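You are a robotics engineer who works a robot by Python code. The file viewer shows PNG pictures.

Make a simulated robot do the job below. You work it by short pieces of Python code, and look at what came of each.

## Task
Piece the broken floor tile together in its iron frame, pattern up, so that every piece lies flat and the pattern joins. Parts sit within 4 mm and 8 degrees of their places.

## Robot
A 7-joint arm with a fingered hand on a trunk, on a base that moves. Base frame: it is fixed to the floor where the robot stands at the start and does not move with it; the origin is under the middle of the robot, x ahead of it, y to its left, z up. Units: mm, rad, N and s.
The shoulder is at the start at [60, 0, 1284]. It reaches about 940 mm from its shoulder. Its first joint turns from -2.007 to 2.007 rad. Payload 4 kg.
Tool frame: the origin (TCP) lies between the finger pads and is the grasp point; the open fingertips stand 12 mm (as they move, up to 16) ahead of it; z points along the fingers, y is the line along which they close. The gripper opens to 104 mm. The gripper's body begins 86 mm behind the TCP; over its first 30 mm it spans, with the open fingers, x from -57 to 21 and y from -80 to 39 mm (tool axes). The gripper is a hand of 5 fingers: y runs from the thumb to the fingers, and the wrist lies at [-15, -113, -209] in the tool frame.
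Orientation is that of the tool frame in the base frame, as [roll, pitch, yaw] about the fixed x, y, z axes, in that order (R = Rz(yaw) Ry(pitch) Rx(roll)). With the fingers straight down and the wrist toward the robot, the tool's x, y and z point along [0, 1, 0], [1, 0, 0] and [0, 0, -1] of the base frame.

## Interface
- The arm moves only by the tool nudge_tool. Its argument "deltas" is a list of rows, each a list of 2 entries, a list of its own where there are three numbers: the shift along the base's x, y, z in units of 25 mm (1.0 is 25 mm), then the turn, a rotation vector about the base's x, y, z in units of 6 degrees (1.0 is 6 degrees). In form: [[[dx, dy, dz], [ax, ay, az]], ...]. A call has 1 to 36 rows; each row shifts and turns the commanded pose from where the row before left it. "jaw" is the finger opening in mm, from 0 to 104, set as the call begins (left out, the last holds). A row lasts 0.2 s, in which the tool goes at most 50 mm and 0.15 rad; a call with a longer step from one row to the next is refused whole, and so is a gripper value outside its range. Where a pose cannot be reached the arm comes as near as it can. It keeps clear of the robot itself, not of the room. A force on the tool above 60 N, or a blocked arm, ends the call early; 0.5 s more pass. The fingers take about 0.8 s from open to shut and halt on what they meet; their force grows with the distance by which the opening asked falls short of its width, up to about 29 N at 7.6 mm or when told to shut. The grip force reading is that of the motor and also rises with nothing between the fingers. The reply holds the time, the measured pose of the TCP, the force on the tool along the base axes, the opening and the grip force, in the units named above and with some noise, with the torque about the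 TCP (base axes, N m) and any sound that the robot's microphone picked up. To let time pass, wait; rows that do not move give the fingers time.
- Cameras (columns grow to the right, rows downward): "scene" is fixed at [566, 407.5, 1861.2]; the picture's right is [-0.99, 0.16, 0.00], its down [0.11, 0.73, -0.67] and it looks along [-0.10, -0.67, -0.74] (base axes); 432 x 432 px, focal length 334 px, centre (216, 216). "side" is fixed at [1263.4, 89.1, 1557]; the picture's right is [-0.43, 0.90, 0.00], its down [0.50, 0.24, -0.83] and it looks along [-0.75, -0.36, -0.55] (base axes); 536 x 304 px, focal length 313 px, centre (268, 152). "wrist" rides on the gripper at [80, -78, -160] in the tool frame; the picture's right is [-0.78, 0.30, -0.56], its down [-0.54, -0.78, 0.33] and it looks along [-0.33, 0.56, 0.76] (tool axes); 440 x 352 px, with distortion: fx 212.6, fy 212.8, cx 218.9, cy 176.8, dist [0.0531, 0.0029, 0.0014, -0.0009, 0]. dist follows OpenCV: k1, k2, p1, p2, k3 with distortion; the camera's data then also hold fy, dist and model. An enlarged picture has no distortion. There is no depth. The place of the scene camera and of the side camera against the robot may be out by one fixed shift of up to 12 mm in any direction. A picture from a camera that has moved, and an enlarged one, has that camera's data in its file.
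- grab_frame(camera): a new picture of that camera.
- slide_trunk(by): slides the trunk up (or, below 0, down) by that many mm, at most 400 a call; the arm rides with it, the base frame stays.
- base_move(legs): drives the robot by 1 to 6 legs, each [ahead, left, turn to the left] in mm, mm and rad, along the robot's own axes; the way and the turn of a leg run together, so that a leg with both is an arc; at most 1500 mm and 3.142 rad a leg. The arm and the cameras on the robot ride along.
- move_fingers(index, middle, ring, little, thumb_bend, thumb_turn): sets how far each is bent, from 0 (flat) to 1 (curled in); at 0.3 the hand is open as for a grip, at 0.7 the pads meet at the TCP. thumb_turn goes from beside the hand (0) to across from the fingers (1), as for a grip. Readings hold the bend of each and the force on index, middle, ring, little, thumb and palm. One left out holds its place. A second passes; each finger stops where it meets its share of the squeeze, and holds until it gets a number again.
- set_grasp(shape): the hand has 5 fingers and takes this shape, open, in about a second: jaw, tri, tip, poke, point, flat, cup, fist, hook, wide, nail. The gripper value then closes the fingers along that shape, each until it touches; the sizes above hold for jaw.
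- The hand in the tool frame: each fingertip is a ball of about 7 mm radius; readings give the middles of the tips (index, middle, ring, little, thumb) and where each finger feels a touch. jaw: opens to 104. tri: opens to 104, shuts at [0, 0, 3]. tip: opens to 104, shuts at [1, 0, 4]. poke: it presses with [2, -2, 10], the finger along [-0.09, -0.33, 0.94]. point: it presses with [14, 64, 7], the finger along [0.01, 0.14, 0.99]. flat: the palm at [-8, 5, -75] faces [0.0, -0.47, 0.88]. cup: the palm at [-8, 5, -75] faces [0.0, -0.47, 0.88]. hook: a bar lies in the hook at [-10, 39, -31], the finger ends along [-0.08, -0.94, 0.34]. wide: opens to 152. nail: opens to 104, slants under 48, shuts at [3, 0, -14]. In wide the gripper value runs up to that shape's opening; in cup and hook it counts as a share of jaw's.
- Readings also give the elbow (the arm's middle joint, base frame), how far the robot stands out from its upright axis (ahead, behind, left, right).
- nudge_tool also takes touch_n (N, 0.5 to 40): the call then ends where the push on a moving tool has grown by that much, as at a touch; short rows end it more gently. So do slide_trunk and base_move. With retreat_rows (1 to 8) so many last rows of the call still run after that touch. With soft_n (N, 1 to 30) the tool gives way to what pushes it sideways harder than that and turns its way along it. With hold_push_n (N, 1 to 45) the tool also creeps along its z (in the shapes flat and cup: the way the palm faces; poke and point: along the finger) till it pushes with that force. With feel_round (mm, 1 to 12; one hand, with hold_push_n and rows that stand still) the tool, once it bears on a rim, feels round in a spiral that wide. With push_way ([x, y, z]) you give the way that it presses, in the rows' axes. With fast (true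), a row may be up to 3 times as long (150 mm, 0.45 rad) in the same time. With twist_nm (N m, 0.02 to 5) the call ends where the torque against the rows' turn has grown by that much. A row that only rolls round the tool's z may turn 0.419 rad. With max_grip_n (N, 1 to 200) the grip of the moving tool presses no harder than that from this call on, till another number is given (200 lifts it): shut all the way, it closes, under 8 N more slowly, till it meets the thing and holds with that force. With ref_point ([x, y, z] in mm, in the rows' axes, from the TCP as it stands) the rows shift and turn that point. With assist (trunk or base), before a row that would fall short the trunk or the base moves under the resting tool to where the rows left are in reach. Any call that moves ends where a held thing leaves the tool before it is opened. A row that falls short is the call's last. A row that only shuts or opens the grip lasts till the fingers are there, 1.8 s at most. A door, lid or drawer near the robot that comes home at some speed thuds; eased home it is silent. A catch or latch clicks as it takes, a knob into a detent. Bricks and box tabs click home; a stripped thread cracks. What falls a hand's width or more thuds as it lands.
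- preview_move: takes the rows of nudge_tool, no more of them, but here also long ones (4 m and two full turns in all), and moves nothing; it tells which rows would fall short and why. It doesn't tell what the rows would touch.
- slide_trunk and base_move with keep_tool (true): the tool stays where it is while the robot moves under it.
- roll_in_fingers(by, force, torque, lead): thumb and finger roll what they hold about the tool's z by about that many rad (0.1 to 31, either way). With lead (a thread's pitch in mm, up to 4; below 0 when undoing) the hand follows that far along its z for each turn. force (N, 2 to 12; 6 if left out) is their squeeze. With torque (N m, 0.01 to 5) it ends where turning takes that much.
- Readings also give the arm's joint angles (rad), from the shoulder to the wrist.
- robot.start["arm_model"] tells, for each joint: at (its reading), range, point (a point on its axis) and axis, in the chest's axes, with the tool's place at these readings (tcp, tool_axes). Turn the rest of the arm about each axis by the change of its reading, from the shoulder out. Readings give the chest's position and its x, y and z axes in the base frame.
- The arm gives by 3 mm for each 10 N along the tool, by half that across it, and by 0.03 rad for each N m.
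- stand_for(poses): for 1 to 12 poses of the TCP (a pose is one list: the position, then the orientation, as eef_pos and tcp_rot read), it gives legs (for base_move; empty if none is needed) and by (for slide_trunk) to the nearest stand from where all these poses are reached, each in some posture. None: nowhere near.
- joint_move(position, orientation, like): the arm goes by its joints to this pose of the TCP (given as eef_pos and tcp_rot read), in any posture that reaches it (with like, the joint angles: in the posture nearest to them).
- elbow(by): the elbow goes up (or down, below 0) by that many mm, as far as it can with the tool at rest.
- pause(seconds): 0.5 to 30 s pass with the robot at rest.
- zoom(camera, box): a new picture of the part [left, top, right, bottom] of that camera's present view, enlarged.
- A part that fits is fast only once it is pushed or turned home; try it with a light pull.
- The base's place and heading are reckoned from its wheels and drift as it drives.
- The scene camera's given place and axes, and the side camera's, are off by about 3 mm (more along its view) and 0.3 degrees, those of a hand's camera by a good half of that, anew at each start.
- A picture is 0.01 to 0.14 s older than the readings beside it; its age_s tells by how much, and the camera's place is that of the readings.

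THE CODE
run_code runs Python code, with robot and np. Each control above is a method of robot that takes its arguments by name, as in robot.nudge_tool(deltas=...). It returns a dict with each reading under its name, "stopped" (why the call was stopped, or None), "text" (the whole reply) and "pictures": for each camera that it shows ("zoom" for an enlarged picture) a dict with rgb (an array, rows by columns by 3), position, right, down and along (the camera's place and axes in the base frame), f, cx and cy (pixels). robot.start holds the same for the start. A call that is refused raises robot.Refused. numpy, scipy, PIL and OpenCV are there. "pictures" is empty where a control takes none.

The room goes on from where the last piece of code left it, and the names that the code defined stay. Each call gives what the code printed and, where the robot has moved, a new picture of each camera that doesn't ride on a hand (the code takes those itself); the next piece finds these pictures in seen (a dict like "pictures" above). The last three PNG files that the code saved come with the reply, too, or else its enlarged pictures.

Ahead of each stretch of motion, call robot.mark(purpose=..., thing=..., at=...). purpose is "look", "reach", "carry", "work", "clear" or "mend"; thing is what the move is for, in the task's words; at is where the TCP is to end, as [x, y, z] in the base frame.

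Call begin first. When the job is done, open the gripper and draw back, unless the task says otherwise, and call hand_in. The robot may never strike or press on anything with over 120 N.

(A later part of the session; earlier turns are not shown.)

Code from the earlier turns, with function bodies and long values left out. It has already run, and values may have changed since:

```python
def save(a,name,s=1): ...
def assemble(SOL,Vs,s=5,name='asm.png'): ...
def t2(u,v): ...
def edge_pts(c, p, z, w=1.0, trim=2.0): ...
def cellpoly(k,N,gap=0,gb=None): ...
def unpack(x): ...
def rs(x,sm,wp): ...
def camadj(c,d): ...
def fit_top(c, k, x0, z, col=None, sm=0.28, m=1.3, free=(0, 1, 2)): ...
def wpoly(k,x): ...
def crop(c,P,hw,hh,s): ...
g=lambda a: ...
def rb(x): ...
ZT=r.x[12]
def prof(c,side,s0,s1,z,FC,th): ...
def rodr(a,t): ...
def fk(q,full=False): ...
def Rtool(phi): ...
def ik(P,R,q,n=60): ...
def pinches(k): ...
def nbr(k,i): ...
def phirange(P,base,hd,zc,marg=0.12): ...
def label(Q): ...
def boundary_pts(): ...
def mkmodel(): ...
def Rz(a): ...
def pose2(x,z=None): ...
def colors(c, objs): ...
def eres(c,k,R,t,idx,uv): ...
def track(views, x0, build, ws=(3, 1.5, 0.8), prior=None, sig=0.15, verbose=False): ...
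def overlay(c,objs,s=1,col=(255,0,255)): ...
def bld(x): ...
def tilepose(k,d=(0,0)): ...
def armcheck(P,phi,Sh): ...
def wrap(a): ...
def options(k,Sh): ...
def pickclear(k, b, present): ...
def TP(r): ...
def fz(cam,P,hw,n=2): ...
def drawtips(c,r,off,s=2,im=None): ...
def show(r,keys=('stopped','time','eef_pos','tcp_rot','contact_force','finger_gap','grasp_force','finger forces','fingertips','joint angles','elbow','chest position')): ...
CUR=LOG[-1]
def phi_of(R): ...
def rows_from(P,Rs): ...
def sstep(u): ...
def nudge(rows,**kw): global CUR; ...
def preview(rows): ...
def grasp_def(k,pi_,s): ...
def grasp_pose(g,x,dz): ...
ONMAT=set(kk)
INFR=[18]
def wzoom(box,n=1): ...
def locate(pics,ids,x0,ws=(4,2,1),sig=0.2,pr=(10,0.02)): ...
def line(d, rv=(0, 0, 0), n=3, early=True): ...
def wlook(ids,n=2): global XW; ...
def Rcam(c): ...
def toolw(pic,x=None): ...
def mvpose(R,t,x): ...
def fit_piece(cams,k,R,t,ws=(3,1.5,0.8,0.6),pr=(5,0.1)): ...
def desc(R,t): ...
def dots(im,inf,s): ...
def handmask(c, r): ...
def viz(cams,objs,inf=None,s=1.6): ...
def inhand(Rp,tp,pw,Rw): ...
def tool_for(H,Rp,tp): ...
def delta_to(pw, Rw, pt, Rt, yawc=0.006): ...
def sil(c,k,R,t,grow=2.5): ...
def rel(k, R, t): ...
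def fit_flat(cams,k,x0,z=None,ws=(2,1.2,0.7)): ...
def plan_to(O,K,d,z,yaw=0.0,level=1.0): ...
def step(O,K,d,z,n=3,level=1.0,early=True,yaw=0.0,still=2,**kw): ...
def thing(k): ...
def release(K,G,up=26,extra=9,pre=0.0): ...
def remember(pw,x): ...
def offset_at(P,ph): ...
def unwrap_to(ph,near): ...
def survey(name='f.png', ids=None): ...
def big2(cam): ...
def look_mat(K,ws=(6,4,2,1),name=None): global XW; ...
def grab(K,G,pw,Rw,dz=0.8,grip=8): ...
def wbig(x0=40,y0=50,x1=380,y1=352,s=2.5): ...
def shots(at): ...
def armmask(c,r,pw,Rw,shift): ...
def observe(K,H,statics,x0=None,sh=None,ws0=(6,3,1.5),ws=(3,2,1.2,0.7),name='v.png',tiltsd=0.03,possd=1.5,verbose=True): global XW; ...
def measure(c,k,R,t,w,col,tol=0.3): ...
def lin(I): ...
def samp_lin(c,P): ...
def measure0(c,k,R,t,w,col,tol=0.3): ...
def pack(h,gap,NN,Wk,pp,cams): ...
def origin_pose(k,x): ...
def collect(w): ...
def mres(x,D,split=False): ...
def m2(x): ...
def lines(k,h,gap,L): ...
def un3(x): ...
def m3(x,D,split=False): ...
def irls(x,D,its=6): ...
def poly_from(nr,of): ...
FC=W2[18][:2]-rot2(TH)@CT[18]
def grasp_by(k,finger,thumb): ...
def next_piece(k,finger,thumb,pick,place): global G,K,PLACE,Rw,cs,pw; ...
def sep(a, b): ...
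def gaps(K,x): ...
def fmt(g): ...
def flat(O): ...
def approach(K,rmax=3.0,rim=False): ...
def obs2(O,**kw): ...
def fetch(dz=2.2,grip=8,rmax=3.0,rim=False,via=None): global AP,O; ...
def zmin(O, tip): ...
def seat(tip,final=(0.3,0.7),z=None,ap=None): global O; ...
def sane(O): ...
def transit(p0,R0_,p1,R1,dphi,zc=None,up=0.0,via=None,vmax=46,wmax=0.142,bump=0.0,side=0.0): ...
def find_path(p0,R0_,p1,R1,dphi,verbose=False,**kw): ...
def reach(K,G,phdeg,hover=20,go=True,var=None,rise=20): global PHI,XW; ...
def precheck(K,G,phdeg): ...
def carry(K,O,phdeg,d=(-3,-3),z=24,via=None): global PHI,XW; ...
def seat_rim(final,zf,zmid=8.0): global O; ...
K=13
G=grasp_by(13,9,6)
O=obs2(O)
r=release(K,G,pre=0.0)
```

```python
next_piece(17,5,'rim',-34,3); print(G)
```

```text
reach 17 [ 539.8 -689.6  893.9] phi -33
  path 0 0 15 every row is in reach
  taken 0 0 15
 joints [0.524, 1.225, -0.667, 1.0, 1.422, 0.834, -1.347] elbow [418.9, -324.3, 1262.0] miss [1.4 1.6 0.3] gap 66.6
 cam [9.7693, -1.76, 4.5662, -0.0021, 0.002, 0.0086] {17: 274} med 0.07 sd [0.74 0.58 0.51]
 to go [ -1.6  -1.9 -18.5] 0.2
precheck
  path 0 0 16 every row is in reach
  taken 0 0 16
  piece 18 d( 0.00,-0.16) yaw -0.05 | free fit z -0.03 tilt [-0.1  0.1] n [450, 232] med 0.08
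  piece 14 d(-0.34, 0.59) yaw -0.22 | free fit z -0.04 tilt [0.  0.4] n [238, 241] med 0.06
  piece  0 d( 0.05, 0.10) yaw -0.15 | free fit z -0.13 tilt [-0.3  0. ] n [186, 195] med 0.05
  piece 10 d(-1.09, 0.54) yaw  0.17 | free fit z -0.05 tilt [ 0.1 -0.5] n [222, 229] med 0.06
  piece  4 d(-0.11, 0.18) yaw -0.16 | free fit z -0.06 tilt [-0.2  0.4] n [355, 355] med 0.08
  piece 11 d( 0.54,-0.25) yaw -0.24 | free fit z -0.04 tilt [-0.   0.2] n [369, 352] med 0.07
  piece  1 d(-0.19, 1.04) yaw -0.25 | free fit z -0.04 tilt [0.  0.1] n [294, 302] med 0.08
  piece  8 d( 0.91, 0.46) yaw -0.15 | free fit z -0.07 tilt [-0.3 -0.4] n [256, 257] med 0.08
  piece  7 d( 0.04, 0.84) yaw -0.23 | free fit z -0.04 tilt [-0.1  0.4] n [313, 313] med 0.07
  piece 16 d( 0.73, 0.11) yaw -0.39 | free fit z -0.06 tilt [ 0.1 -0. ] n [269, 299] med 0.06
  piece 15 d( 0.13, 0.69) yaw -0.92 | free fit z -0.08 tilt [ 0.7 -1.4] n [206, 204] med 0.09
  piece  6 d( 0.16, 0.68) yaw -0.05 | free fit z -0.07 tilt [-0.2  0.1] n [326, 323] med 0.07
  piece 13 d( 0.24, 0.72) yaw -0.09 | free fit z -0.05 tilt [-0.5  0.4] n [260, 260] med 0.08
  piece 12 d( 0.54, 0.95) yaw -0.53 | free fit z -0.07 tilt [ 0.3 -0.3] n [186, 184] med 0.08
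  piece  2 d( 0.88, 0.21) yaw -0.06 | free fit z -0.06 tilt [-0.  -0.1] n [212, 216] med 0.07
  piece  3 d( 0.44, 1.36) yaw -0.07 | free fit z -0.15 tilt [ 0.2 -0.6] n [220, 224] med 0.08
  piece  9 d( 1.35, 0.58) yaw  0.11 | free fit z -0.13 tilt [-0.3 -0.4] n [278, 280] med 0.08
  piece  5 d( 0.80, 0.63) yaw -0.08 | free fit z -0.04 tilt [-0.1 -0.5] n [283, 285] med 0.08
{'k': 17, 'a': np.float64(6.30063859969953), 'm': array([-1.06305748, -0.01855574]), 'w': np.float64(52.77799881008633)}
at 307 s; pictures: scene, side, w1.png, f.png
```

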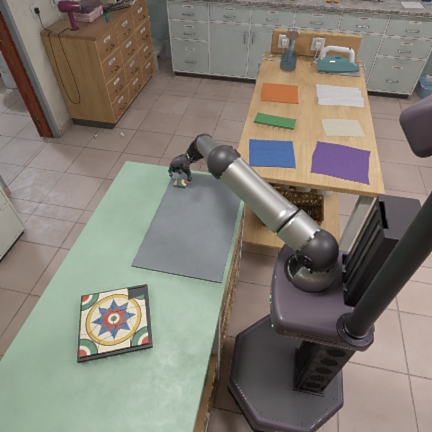

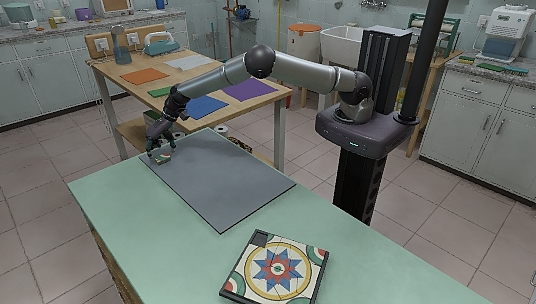

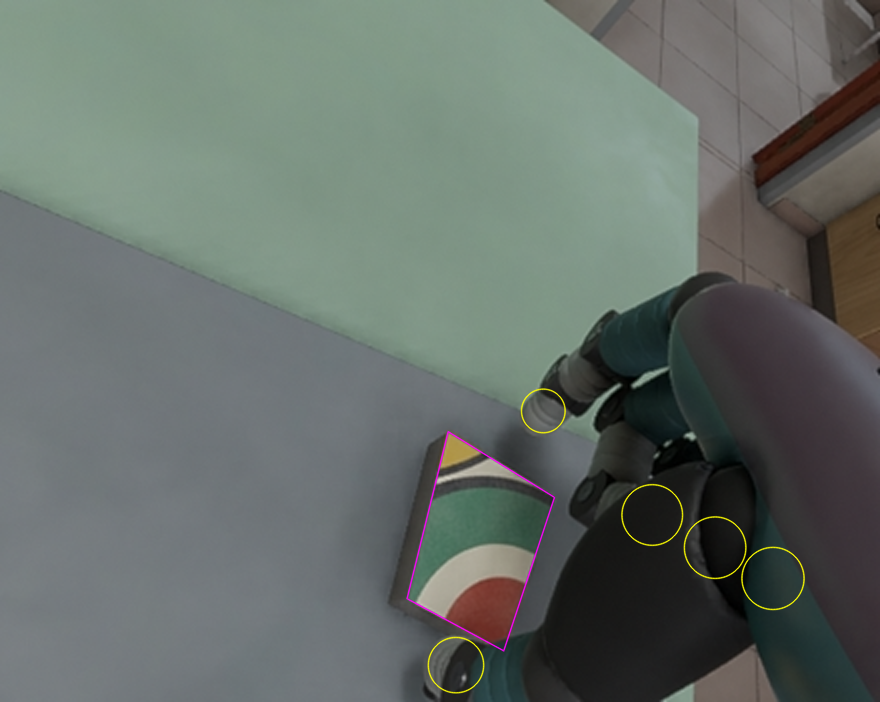

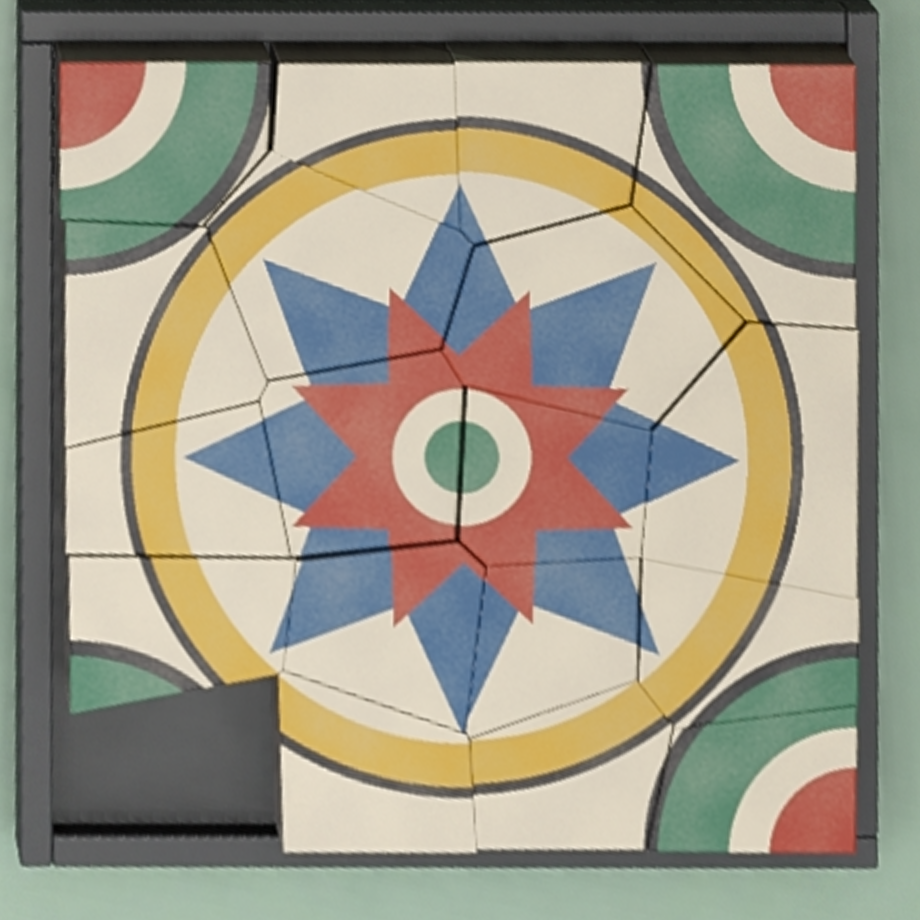

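```python
if fetch(dz=2.9) and sane(O): print(seat('index',(1.2,1.4)))
```

```text
approach (np.float64(-1.0), np.float64(-1.75)) 2:4.8 9:2.4 5:2.4 L:0.6 B:-0.6
 cam [10.0839, -2.7194, 4.5303, -0.0031, 0.0025, 0.0081] {17: 271} med 0.07 sd [0.66 0.52 0.49]
 left over (tool axes) [ 1.39 -0.15 -0.18] [0.23 0.07 0.22]
 gap 46.7 of 52.8 [8.0, 0.1, 0.0, 0.0, 8.0, 0.0] [0.2, 30.1, 4.5] [0.3, -32.8, 3.2] [0.09, -0.12, 0.26]
 piece moved [-0.89  0.56  0.15] [-0.4 -0.3 -0.1] [212, 243, 242] med 0.18 in hand [ 1.05 -0.36  2.9 ]
carry 17 [ 736.7 -180.2  900.9] phi 4
  path 0 0 16 every row is in reach
  taken 0 0 16
 joints [-0.319, 0.77, -0.34, 1.796, 1.674, 0.403, -1.836] elbow [456.3, -76.6, 1390.1] miss [ 1.6  0.2 -1.5] gap 46.8 [7.9, 0.0, 0.1, 0.0, 7.9, 0.0]
 cam [4.5958, -3.4282, 4.2026, -0.0029, 0.0007, 0.0058] n [241, 247, 147] 4161 med 0.08 sd [0.04 0.05 0.07] [0.16 0.18 0.11]
 in hand [0.78 0.25 2.29] turned [-0.   0.4 -0.4]
 ==> d(1.59, -2.37) z 23.36 yaw 0.14 tilt [ 0.3 -0.2]
 cmd [ -2.63   0.5  -10.04] [-0.24 -0.25 -0.14] read [-3.5 -0.5 -9.1] F [0.5, 0.0, -0.9] ff [7.9, 0.0, 0.0, 0.0, 7.8, 0.0] gap 46.8
 cam [4.7252, -3.8885, 3.7218, -0.0001, 0.0011, 0.006] n [192, 245, 148] 3966 med 0.08 sd [0.04 0.05 0.07] [0.18 0.2  0.12]
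 in hand [0.75 0.28 2.43] turned [ 0.  -0.1  0.1]
 ==> d(-1.98, -1.97) z 13.45 yaw 0.06 tilt [-0.1  0. ]
 gaps 2:5.3 9:2.4 5:3.4 L:-0.4 B:-0.9
 cmd [ 3.01  3.52 -0.84] [ 0.02  0.09 -0.06] read [ 2.5  3.8 -0.6] F [0.06, -0.28, -0.61] ff [7.9, 0.1, 0.1, 0.0, 7.9, 0.1] gap 46.8
 cam [5.0159, -4.4841, 3.2682, -0.0028, 0.0018, 0.0061] n [240, 250, 143] 3951 med 0.08 sd [0.04 0.05 0.08] [0.16 0.19 0.11]
 in hand [0.77 0.24 2.34] turned [-0.1 -0.4 -0.1]
 ==> d(1.18, 1.36) z 13.41 yaw 0.21 tilt [-0.2  0.5]
 gaps 2:1.4 9:-0.3 5:0.1 L:2.8 B:2.4
True
at 317 s; pictures: scene, side, v.png
```

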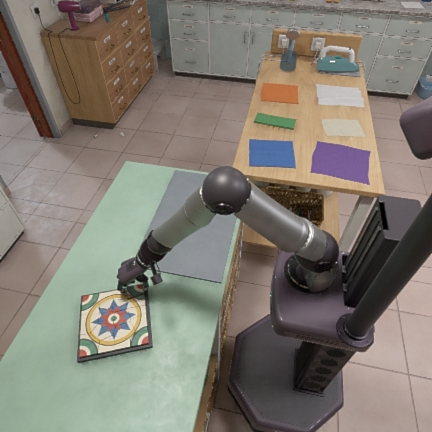

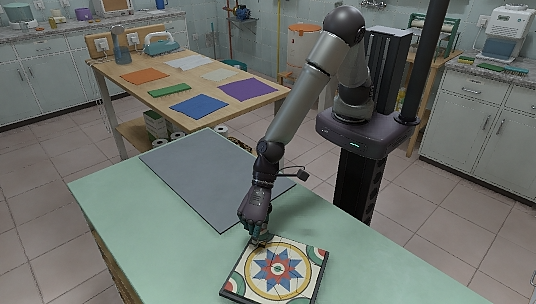

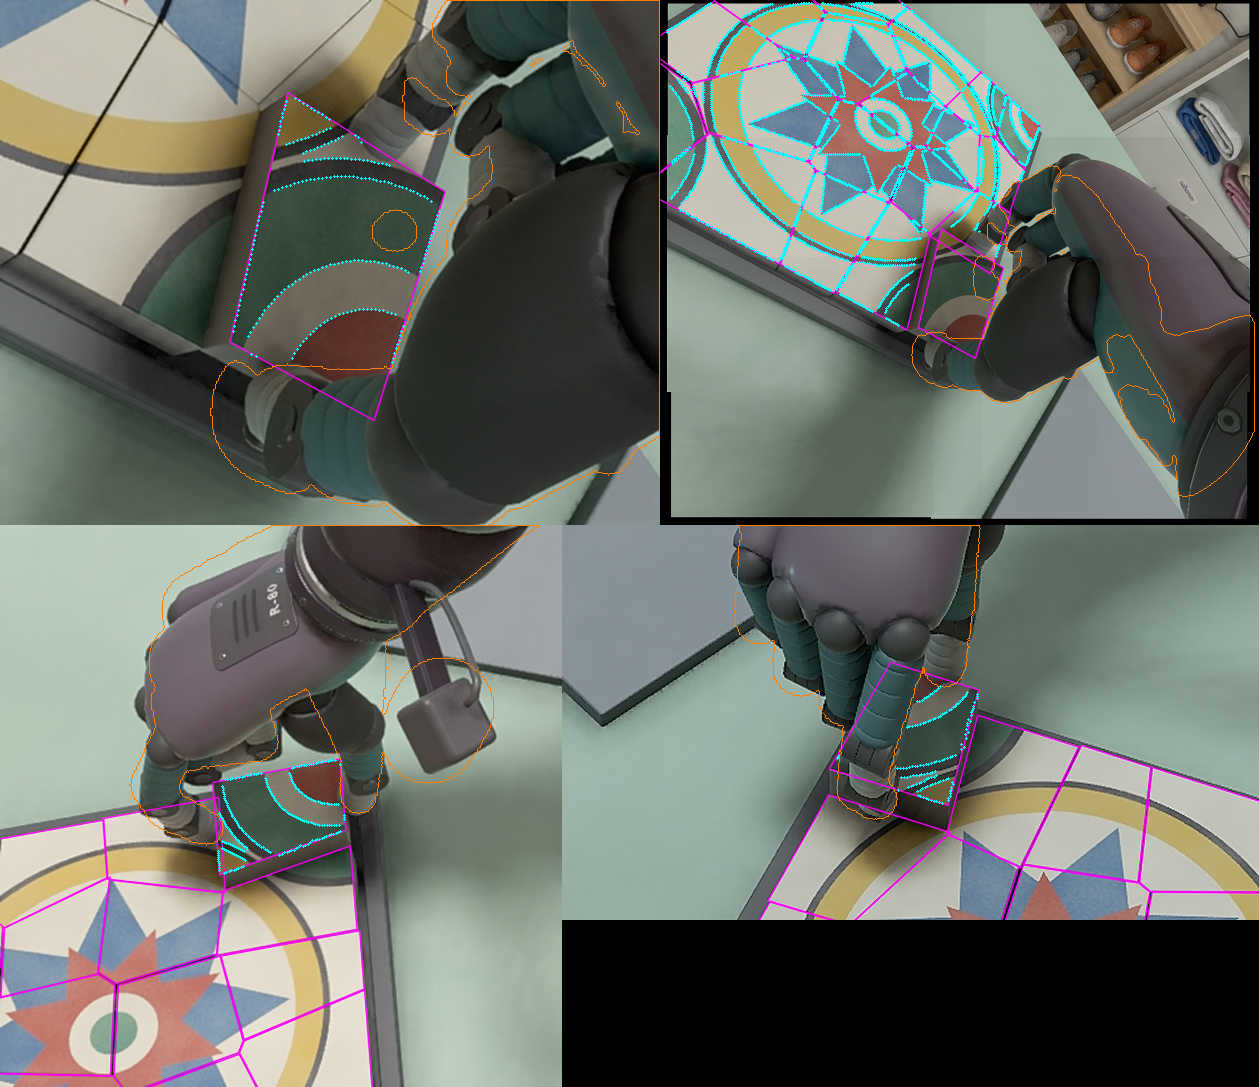

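```python
r=release(K,G,pre=-0.6); print(r['stopped'], r.get('sound'), r['finger_gap'])
cs=survey(ids=[17,5,9,2])
```

```text
None None 62.9
  piece 17 d( 0.11, 0.34) yaw -2.44 | free fit z -0.12 tilt [ 0.1 -0.7] n [265, 197] med 0.08
  piece  5 d( 0.84, 0.67) yaw -0.15 | free fit z -0.13 tilt [-0.3 -0.7] n [232, 249] med 0.09
  piece  9 d( 1.26, 0.98) yaw -0.73 | free fit z -0.10 tilt [-0.3 -0.7] n [268, 270] med 0.10
  piece  2 d( 0.88, 0.19) yaw -0.03 | free fit z -0.07 tilt [-0.1 -0.2] n [198, 196] med 0.09
at 319 s; pictures: scene, side, f.png
```

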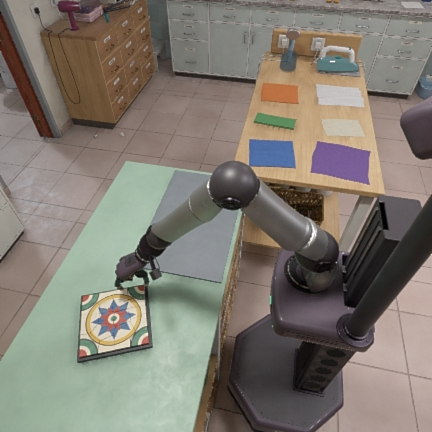

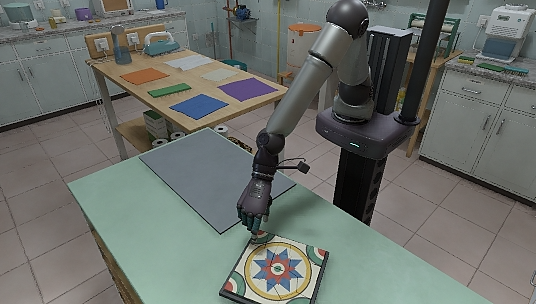

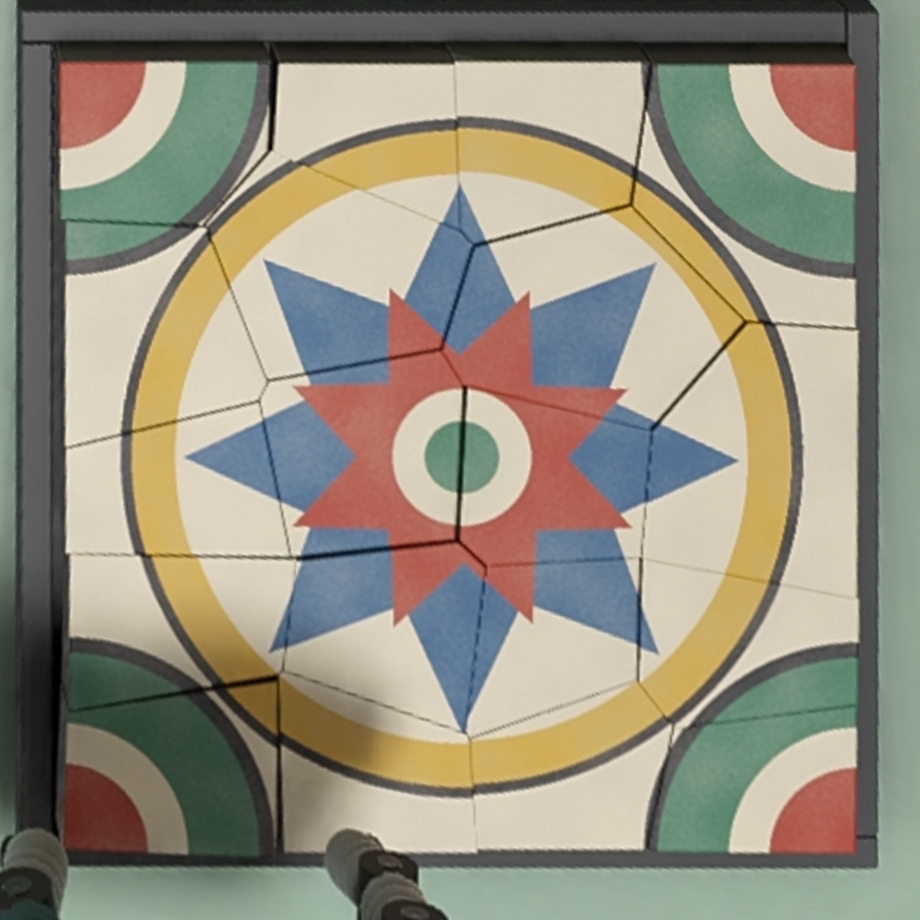

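```python
p0,R0_=TP(CUR); d=np.array([-90.,-70.,120.])
s=np.linspace(0,1,8); ez=np.sin(s*np.pi/2)**1.3; exy=(1-np.cos(s*np.pi))/2
P=np.stack([d[0]*exy,d[1]*exy,d[2]*ez],1); rows=[[(v/25).tolist(),[0,0,0]] for v in np.diff(P,axis=0)]
pv=robot.preview_move(deltas=rows); print(pv['text'][:300])
if 'every row is in reach' in pv['text']:
    robot.mark(purpose='clear',thing='floor tile',at=(p0+d).tolist())
    r=nudge(rows,jaw=90); print(r['stopped'],TP(r)[0],r['finger_gap'])
    cs=survey()
    print(len(INFR),sorted(INFR),ONMAT)
    save(fz('side',np.r_[FC,ZT],45)['rgb'],'s.png')
```

```text
every row is in reach
fingertips at the last pose, as now bent (base frame): [[685.0, -245.0, 1030.0], [644.0, -256.0, 1082.0], [642.0, -272.0, 1090.0], [642.0, -284.0, 1096.0], [608.0, -249.0, 1032.0]]
None [ 647.  -246.7 1033.2] 90.1
  piece 18 d( 0.00,-0.16) yaw -0.05 | free fit z -0.03 tilt [-0.1  0.1] n [450, 232] med 0.08
  piece 14 d(-0.34, 0.59) yaw -0.22 | free fit z -0.04 tilt [0.  0.4] n [238, 241] med 0.06
  piece  0 d( 0.05, 0.10) yaw -0.15 | free fit z -0.13 tilt [-0.3 -0. ] n [186, 196] med 0.05
  piece 10 d(-1.10, 0.54) yaw  0.17 | free fit z -0.05 tilt [ 0.1 -0.5] n [224, 229] med 0.06
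  piece  4 d(-0.11, 0.18) yaw -0.16 | free fit z -0.06 tilt [-0.2  0.4] n [355, 355] med 0.08
  piece 11 d( 0.54,-0.26) yaw -0.24 | free fit z -0.04 tilt [-0.   0.2] n [372, 352] med 0.07
  piece  1 d(-0.19, 1.04) yaw -0.24 | free fit z -0.04 tilt [0.  0.1] n [293, 302] med 0.08
  piece  8 d( 0.91, 0.46) yaw -0.15 | free fit z -0.07 tilt [-0.3 -0.4] n [256, 257] med 0.08
  piece  7 d( 0.04, 0.85) yaw -0.23 | free fit z -0.04 tilt [-0.1  0.4] n [313, 313] med 0.07
  piece 16 d( 0.73, 0.11) yaw -0.39 | free fit z -0.06 tilt [ 0.1 -0. ] n [270, 299] med 0.06
  piece 15 d( 0.14, 0.70) yaw -0.93 | free fit z -0.08 tilt [ 0.7 -1.4] n [206, 205] med 0.09
  piece  6 d( 0.16, 0.68) yaw -0.06 | free fit z -0.07 tilt [-0.2  0.1] n [326, 323] med 0.07
  piece 13 d( 0.24, 0.75) yaw -0.16 | free fit z -0.06 tilt [-0.5  0.3] n [258, 259] med 0.07
  piece 12 d( 0.54, 0.95) yaw -0.53 | free fit z -0.06 tilt [ 0.3 -0.3] n [187, 186] med 0.08
  piece  2 d( 0.88, 0.21) yaw -0.06 | free fit z -0.07 tilt [-0.  -0.2] n [216, 216] med 0.07
  piece  3 d( 0.44, 1.36) yaw -0.07 | free fit z -0.15 tilt [ 0.2 -0.6] n [217, 221] med 0.08
  piece  9 d( 1.28, 0.93) yaw -0.67 | free fit z -0.09 tilt [-0.3 -0.5] n [279, 279] med 0.10
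  piece  5 d( 0.78, 0.67) yaw -0.12 | free fit z -0.13 tilt [-0.1 -0.5] n [271, 273] med 0.08
  piece 17 d( 0.12, 0.36) yaw -2.35 | free fit z -0.06 tilt [ 0.2 -0.7] n [288, 275] med 0.09
19 [0, 1, 2, 3, 4, 5, 6, 7, 8, 9, 10, 11, 12, 13, 14, 15, 16, 17, 18] set()
at 321 s; pictures: scene, side, f.png, s.png
```

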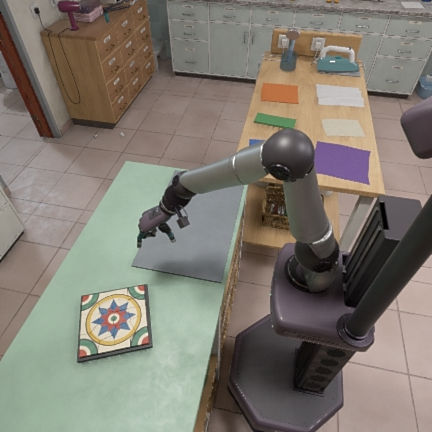

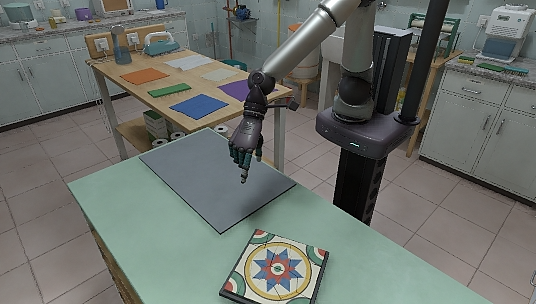

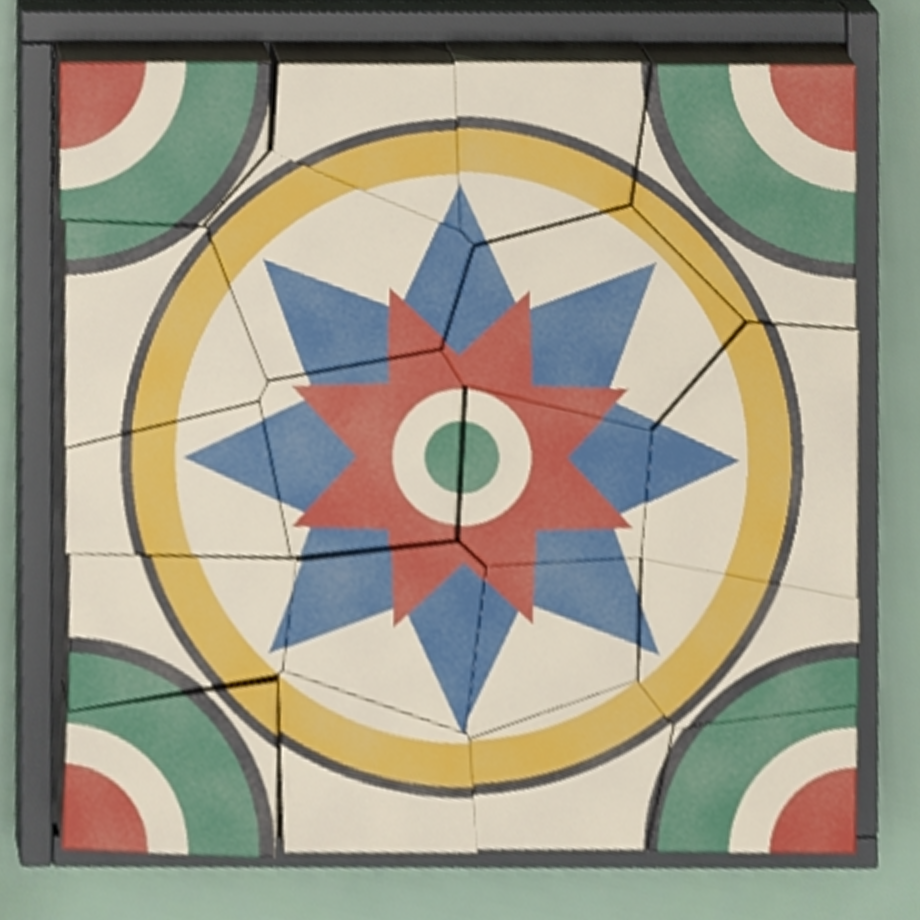

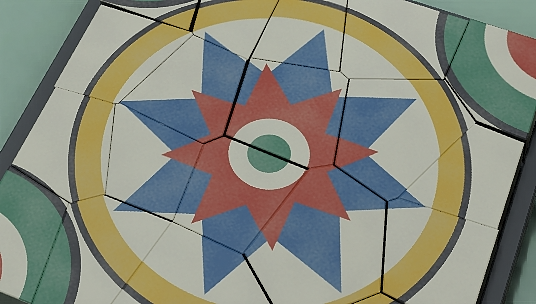

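Request:
hand_in()

```text
Handed in.
```

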